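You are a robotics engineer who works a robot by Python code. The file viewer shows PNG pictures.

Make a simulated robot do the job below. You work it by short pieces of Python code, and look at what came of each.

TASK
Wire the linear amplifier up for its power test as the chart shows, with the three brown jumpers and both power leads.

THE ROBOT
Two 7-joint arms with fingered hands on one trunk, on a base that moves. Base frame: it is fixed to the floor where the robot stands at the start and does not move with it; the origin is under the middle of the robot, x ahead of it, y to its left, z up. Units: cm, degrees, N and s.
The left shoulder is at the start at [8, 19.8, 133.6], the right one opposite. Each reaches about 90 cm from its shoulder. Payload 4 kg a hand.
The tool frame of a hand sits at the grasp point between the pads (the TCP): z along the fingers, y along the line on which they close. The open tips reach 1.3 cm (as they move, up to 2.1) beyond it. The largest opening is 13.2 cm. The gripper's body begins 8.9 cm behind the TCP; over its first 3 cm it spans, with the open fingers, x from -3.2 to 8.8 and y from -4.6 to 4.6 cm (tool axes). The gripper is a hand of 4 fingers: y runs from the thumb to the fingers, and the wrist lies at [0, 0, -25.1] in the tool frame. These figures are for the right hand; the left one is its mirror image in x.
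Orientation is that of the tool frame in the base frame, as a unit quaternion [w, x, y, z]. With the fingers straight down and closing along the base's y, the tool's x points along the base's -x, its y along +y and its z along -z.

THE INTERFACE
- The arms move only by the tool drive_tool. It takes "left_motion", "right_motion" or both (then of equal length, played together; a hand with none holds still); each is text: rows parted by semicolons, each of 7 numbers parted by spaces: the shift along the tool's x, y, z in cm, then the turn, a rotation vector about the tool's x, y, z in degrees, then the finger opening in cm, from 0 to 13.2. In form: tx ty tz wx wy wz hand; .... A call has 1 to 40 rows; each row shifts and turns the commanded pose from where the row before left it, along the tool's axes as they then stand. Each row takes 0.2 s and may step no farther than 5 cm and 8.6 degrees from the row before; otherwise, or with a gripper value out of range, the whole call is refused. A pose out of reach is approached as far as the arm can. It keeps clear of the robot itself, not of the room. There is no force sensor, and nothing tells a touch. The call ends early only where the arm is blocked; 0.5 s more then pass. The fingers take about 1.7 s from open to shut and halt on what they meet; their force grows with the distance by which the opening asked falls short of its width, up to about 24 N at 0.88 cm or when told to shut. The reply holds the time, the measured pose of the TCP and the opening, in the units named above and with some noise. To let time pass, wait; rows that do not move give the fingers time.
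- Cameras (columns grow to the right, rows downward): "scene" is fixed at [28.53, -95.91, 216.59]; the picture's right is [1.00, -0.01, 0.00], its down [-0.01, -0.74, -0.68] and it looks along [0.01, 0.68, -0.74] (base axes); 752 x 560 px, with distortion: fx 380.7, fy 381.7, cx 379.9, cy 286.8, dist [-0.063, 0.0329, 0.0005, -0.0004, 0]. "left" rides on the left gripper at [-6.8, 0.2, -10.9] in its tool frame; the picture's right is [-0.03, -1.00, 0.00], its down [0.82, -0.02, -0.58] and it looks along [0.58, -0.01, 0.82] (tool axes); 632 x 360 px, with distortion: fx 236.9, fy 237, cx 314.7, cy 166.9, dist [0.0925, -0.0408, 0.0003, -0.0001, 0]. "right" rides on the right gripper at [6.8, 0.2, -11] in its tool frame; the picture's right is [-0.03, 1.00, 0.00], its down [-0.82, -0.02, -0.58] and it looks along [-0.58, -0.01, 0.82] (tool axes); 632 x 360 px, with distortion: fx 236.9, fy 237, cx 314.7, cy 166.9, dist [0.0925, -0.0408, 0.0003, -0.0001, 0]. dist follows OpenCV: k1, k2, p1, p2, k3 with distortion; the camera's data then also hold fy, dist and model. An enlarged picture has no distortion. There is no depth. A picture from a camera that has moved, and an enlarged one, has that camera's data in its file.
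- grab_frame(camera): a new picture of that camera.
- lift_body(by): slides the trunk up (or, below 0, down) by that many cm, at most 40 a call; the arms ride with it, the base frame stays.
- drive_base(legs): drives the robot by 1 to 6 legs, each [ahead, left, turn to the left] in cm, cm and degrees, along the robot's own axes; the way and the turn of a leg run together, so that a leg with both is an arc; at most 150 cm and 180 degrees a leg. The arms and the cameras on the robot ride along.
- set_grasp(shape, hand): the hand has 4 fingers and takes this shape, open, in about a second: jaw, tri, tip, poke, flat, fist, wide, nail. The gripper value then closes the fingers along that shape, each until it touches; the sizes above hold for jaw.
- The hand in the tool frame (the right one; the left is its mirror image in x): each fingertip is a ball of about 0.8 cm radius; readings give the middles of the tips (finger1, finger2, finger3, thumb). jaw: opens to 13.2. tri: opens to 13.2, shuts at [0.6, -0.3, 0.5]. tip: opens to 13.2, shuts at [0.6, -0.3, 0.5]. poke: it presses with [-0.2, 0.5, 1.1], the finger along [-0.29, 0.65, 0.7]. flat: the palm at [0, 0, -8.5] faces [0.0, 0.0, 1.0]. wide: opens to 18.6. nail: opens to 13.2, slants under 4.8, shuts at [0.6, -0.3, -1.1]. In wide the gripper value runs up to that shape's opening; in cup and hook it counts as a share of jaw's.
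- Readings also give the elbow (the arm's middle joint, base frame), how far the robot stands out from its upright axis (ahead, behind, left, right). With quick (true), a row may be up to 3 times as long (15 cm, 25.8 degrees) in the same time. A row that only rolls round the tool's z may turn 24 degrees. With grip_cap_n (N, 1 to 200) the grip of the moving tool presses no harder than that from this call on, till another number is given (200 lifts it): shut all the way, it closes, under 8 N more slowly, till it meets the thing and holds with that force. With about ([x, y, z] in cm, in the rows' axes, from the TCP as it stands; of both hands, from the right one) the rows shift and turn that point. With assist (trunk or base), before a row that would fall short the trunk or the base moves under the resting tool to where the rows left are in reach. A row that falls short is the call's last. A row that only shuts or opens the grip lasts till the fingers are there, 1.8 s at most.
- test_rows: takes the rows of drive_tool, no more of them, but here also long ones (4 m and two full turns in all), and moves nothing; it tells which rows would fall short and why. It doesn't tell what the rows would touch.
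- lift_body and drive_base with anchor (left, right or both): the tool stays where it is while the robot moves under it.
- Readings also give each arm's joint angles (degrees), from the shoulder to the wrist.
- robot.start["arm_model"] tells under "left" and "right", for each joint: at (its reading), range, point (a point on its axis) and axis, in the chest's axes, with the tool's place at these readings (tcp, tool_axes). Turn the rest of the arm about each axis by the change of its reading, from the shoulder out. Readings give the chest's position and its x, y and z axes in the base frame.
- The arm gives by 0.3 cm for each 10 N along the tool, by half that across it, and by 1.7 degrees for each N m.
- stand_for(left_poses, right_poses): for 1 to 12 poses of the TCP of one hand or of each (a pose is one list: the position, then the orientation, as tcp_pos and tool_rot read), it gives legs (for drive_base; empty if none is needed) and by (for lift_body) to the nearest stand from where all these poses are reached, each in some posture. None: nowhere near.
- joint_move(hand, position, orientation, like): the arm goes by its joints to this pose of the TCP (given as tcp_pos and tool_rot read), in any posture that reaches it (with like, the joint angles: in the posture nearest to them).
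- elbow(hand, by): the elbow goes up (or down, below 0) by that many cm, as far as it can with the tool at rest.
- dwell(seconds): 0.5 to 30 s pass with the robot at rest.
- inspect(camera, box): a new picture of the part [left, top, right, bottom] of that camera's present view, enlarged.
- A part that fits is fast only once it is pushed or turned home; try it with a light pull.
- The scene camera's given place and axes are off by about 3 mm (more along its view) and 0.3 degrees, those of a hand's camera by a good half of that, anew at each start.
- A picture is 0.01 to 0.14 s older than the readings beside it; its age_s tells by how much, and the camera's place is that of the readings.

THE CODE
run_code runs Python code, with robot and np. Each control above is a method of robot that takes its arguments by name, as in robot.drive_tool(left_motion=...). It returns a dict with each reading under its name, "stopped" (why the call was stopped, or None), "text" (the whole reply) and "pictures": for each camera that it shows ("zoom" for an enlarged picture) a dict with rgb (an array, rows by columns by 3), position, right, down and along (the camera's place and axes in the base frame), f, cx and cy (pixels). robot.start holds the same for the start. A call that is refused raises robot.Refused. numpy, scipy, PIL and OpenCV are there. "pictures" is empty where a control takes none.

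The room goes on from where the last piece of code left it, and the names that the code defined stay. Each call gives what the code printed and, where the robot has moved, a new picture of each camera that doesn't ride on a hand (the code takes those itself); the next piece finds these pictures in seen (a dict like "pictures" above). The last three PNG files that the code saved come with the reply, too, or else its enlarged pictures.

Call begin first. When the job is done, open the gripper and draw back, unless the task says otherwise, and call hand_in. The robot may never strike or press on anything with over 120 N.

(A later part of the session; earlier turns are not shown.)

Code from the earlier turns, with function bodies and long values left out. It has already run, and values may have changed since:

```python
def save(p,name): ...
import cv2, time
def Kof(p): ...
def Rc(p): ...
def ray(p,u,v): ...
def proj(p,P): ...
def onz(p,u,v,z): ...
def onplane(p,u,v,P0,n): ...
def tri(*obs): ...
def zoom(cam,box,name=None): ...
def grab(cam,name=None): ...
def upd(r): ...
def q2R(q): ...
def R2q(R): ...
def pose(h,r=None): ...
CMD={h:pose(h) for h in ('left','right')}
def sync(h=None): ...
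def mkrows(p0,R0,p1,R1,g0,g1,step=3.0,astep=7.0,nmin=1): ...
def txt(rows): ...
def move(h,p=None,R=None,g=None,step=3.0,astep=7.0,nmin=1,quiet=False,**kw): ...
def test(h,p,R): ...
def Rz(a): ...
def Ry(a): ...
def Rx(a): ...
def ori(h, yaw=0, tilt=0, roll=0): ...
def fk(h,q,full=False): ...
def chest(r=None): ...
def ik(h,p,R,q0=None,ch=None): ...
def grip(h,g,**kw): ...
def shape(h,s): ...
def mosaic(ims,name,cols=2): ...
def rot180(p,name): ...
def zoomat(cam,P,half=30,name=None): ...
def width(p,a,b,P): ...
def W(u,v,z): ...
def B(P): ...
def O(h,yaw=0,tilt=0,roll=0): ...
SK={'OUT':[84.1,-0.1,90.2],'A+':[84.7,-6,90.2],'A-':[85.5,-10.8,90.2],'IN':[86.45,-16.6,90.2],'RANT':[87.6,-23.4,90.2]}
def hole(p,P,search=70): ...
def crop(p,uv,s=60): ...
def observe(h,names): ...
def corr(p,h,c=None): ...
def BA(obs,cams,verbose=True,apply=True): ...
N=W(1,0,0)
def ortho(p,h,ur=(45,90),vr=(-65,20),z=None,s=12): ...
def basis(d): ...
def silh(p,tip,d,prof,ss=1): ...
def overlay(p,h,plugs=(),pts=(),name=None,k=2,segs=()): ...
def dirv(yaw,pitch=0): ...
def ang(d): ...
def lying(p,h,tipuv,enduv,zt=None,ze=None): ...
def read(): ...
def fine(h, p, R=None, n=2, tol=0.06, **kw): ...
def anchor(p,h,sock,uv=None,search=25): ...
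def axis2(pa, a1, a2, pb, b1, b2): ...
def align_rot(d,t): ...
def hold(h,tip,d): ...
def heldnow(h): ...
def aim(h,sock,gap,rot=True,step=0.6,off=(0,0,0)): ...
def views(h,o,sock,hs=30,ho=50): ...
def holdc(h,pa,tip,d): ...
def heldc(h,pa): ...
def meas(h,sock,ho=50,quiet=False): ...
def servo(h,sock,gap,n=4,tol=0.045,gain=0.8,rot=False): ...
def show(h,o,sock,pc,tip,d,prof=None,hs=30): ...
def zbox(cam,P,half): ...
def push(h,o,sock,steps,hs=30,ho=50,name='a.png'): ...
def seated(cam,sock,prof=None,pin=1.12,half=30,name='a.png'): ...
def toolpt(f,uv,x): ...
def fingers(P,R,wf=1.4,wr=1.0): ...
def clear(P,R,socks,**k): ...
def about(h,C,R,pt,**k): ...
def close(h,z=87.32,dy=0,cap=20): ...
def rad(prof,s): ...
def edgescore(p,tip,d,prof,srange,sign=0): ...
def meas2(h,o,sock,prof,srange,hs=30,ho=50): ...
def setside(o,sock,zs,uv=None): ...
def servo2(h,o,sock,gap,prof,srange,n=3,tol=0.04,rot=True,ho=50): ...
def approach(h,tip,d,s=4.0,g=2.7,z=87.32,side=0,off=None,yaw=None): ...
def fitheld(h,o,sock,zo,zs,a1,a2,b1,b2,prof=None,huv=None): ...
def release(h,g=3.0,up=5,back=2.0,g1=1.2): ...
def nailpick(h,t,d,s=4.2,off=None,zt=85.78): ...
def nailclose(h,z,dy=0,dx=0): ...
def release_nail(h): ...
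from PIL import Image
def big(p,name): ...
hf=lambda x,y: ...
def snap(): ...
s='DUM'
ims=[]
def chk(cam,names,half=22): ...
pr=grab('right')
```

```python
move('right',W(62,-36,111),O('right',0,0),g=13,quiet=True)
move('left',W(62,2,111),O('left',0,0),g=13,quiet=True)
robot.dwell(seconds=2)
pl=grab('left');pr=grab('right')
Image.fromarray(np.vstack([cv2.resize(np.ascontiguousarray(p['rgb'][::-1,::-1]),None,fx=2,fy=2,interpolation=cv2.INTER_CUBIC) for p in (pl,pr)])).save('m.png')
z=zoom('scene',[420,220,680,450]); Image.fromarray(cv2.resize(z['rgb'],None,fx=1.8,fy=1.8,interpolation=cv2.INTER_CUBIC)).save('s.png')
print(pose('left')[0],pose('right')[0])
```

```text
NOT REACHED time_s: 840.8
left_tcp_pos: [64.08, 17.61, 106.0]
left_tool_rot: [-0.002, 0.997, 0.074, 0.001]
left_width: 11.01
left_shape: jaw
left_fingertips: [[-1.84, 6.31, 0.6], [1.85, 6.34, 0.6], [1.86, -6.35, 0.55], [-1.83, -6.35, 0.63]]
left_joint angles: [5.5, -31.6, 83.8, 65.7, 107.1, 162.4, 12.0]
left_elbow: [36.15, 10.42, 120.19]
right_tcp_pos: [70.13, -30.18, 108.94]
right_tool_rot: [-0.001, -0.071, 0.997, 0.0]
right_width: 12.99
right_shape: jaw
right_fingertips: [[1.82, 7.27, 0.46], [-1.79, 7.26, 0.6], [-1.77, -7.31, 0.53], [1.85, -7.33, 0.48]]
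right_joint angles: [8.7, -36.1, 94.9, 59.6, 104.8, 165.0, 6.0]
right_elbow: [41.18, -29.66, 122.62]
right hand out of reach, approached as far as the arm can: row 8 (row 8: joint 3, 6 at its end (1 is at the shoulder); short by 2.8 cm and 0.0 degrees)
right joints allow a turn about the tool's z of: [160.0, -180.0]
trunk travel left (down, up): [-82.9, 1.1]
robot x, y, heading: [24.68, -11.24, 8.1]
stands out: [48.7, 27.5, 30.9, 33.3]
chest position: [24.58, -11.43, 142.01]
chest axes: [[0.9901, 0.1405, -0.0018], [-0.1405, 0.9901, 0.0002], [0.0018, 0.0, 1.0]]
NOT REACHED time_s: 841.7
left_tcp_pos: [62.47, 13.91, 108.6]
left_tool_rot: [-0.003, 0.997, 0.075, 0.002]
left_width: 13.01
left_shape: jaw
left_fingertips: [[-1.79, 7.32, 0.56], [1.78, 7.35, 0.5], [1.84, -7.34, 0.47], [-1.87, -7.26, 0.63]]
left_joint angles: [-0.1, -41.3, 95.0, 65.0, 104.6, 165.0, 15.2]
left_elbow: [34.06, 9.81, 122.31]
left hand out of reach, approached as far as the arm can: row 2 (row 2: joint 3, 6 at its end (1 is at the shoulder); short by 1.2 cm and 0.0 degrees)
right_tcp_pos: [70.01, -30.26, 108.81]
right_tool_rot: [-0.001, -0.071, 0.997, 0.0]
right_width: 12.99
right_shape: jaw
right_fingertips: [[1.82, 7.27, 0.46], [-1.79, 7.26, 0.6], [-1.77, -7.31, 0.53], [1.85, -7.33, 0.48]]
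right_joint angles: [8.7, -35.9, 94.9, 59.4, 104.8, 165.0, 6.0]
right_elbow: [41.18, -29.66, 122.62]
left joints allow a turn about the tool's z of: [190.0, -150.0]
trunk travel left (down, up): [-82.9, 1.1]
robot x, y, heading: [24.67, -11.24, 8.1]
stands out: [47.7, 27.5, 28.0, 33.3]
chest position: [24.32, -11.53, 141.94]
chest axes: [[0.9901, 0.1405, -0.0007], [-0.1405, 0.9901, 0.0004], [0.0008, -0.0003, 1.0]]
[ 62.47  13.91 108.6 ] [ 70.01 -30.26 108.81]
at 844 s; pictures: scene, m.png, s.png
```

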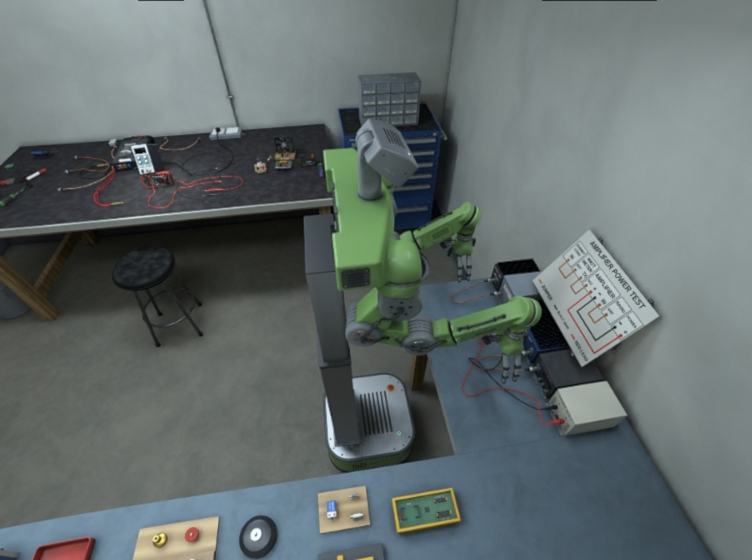

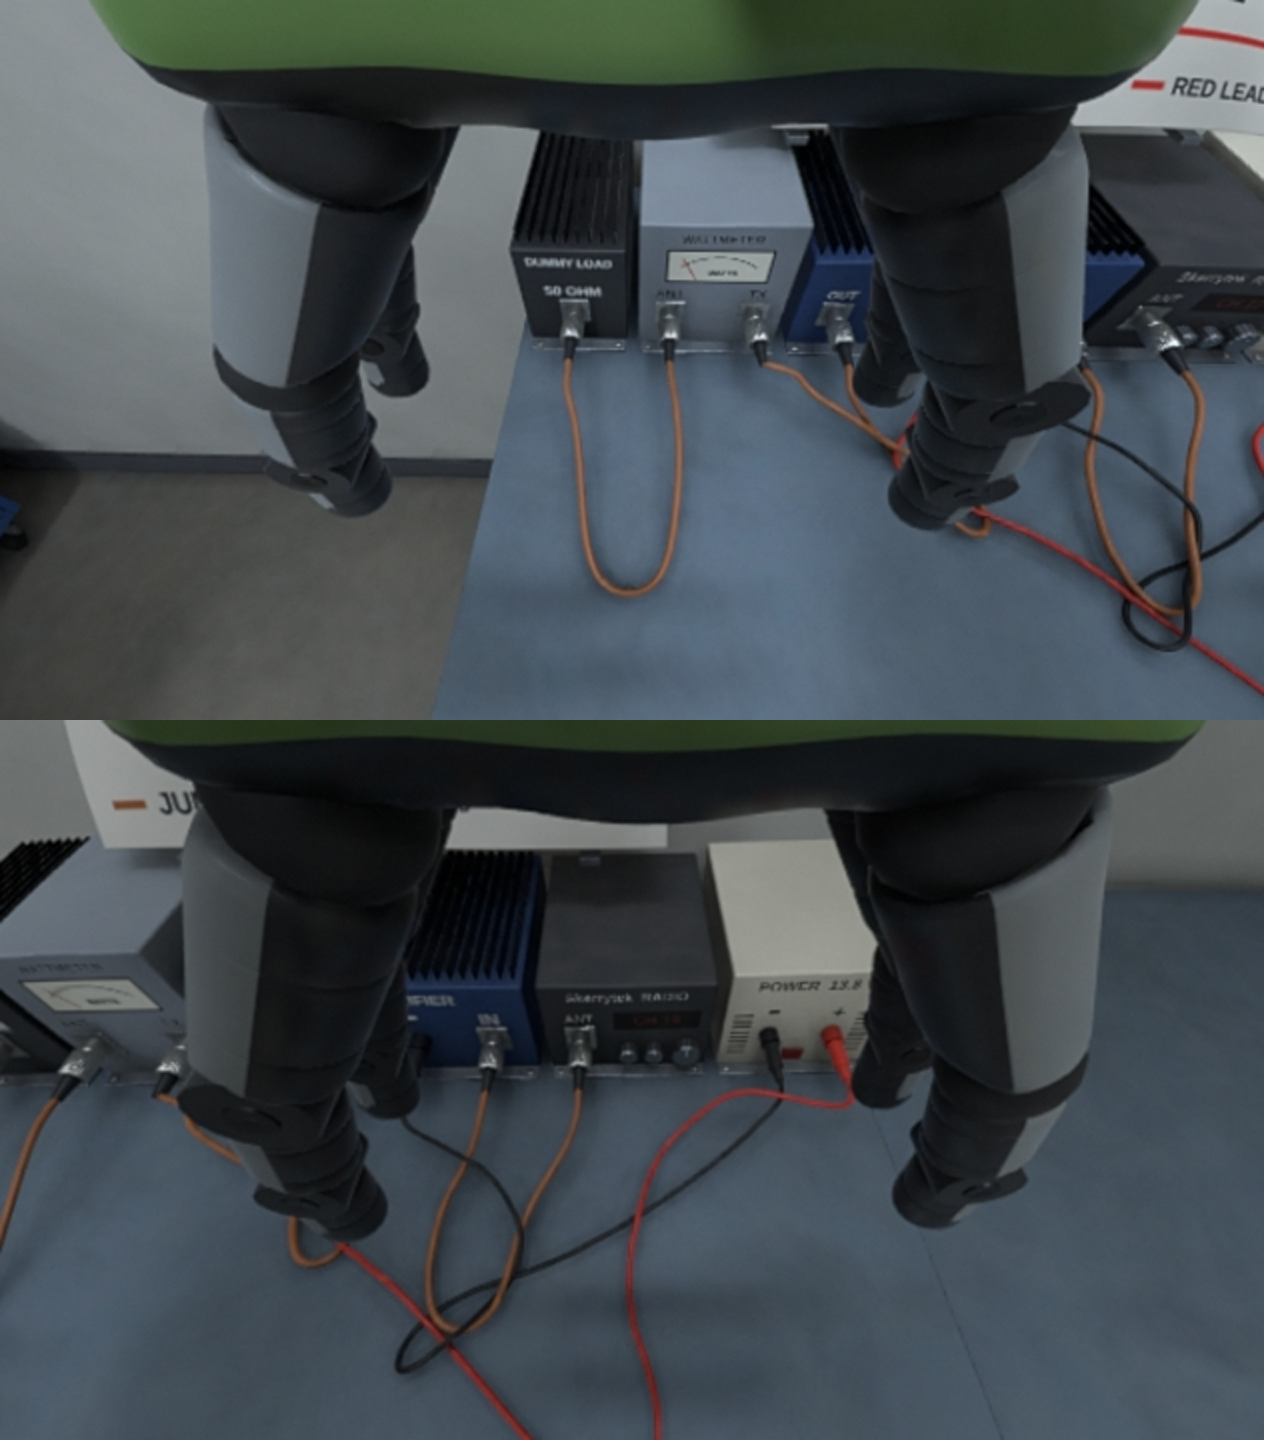

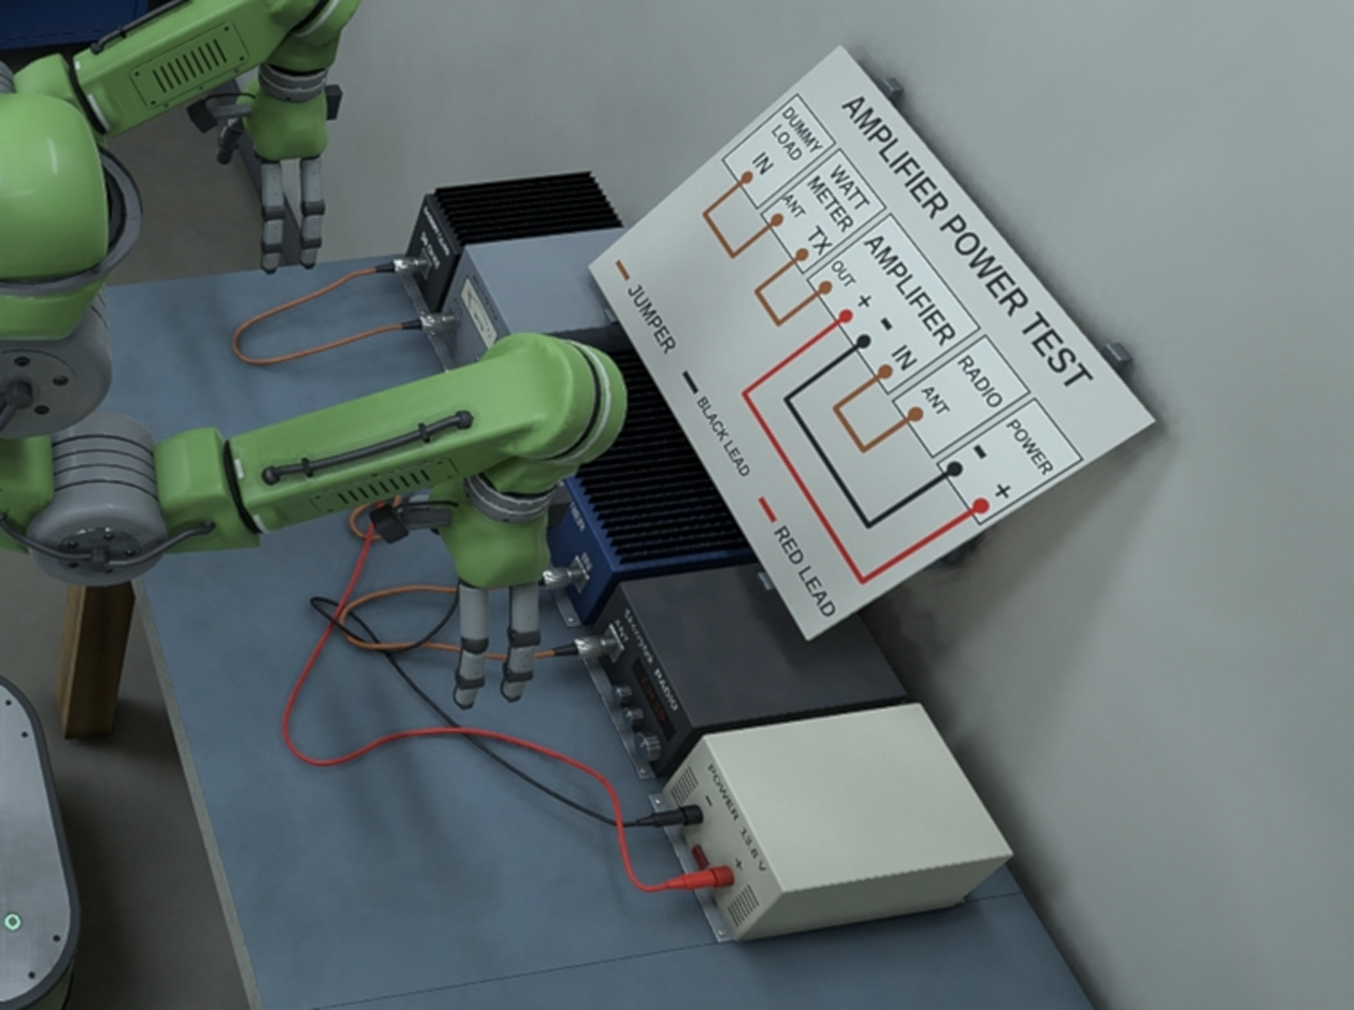

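```python
r=robot.drive_base(legs=[[-20,0,0]]); print(r['stopped'], r['robot x, y, heading'] if 'robot x, y, heading' in r else '')
robot.dwell(seconds=2)
z=zoom('scene',[440,255,620,440]); Image.fromarray(cv2.resize(z['rgb'],None,fx=1.8,fy=1.8,interpolation=cv2.INTER_CUBIC)).save('s.png')
z=zoomat('right',SK['A+']-3*N,45); Image.fromarray(cv2.resize(np.ascontiguousarray(z['rgb'][::-1,::-1]),None,fx=2,fy=2,interpolation=cv2.INTER_CUBIC)).save('m.png')
```

```text
None [4.99, -13.65, 8.4]
at 848 s; pictures: scene, s.png, m.png
```

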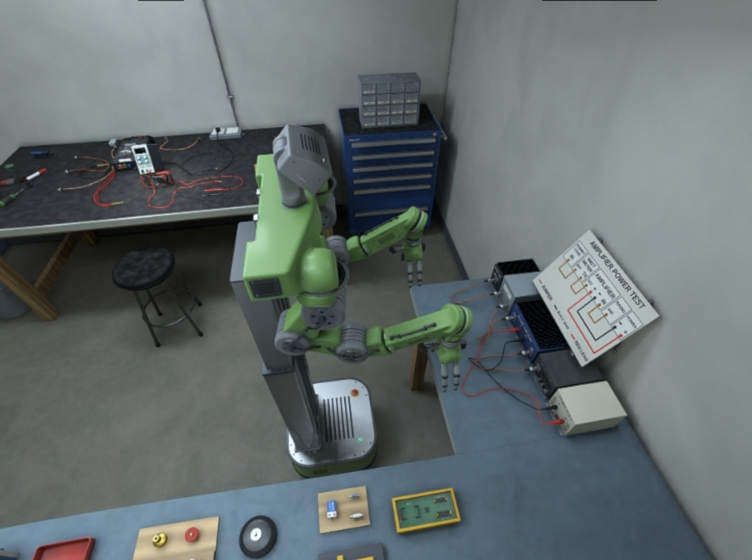

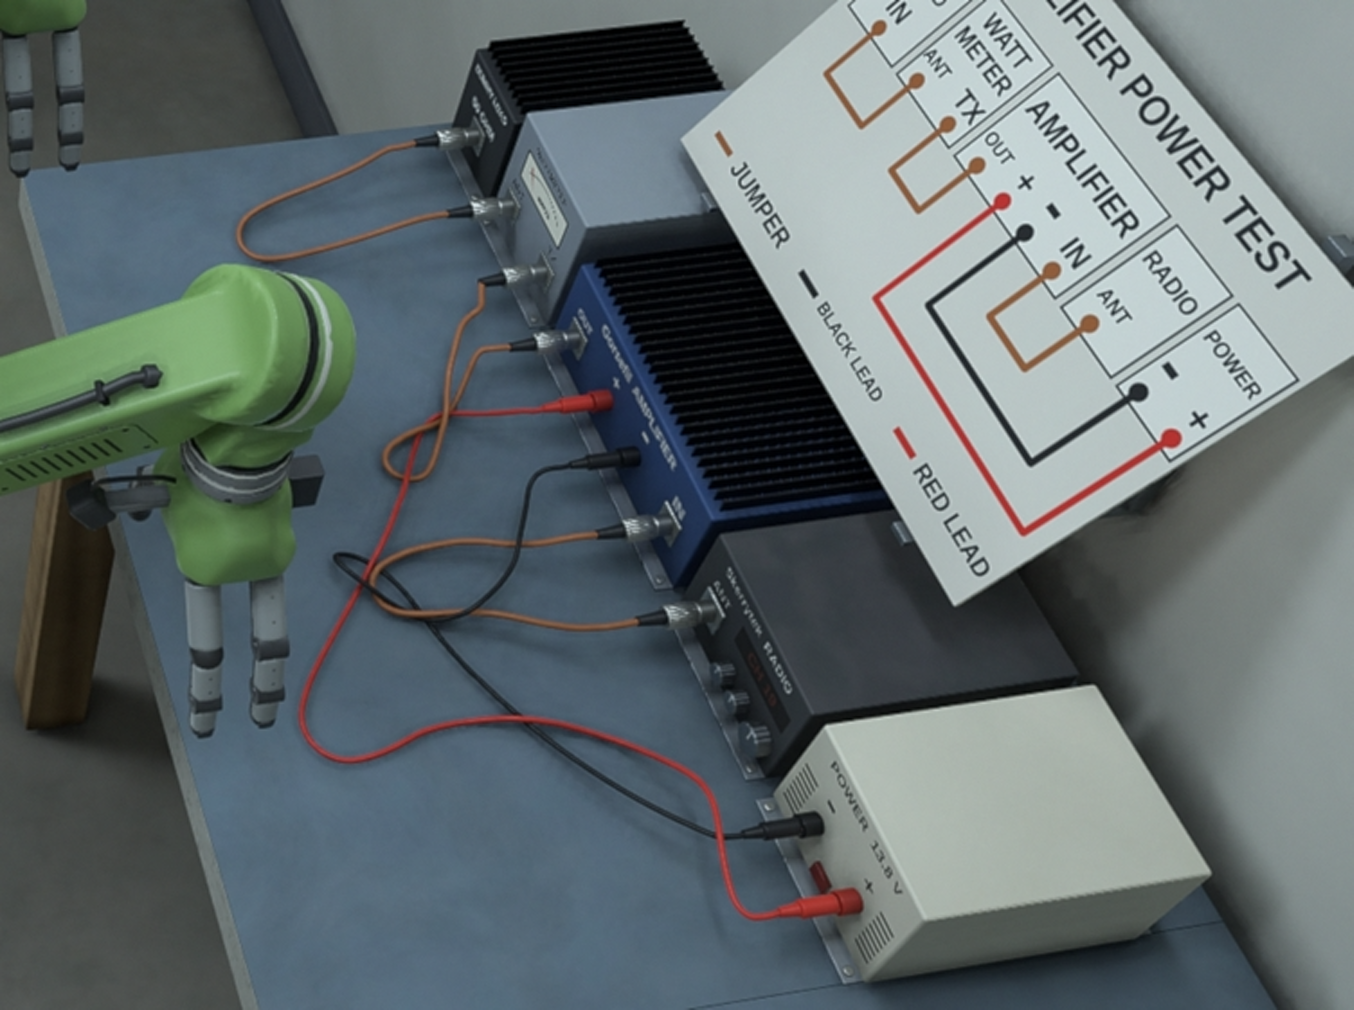

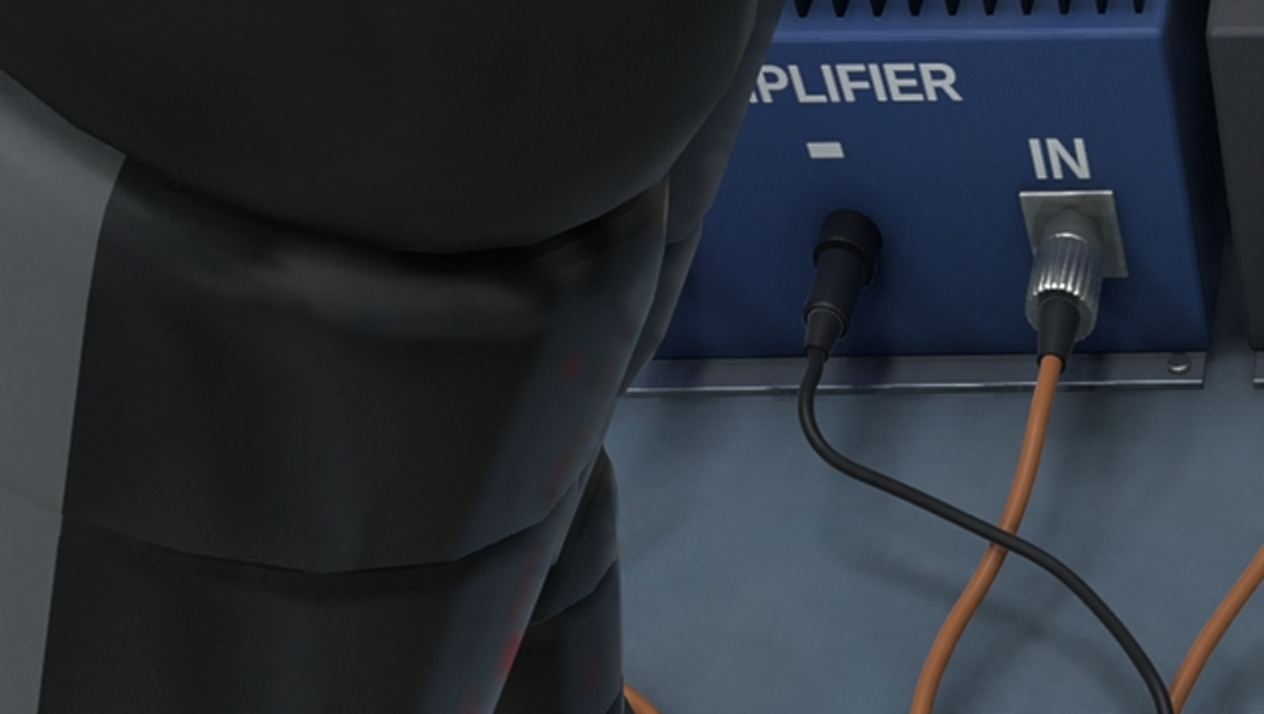

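Request:
hand_in()

```text
Handed in.
```

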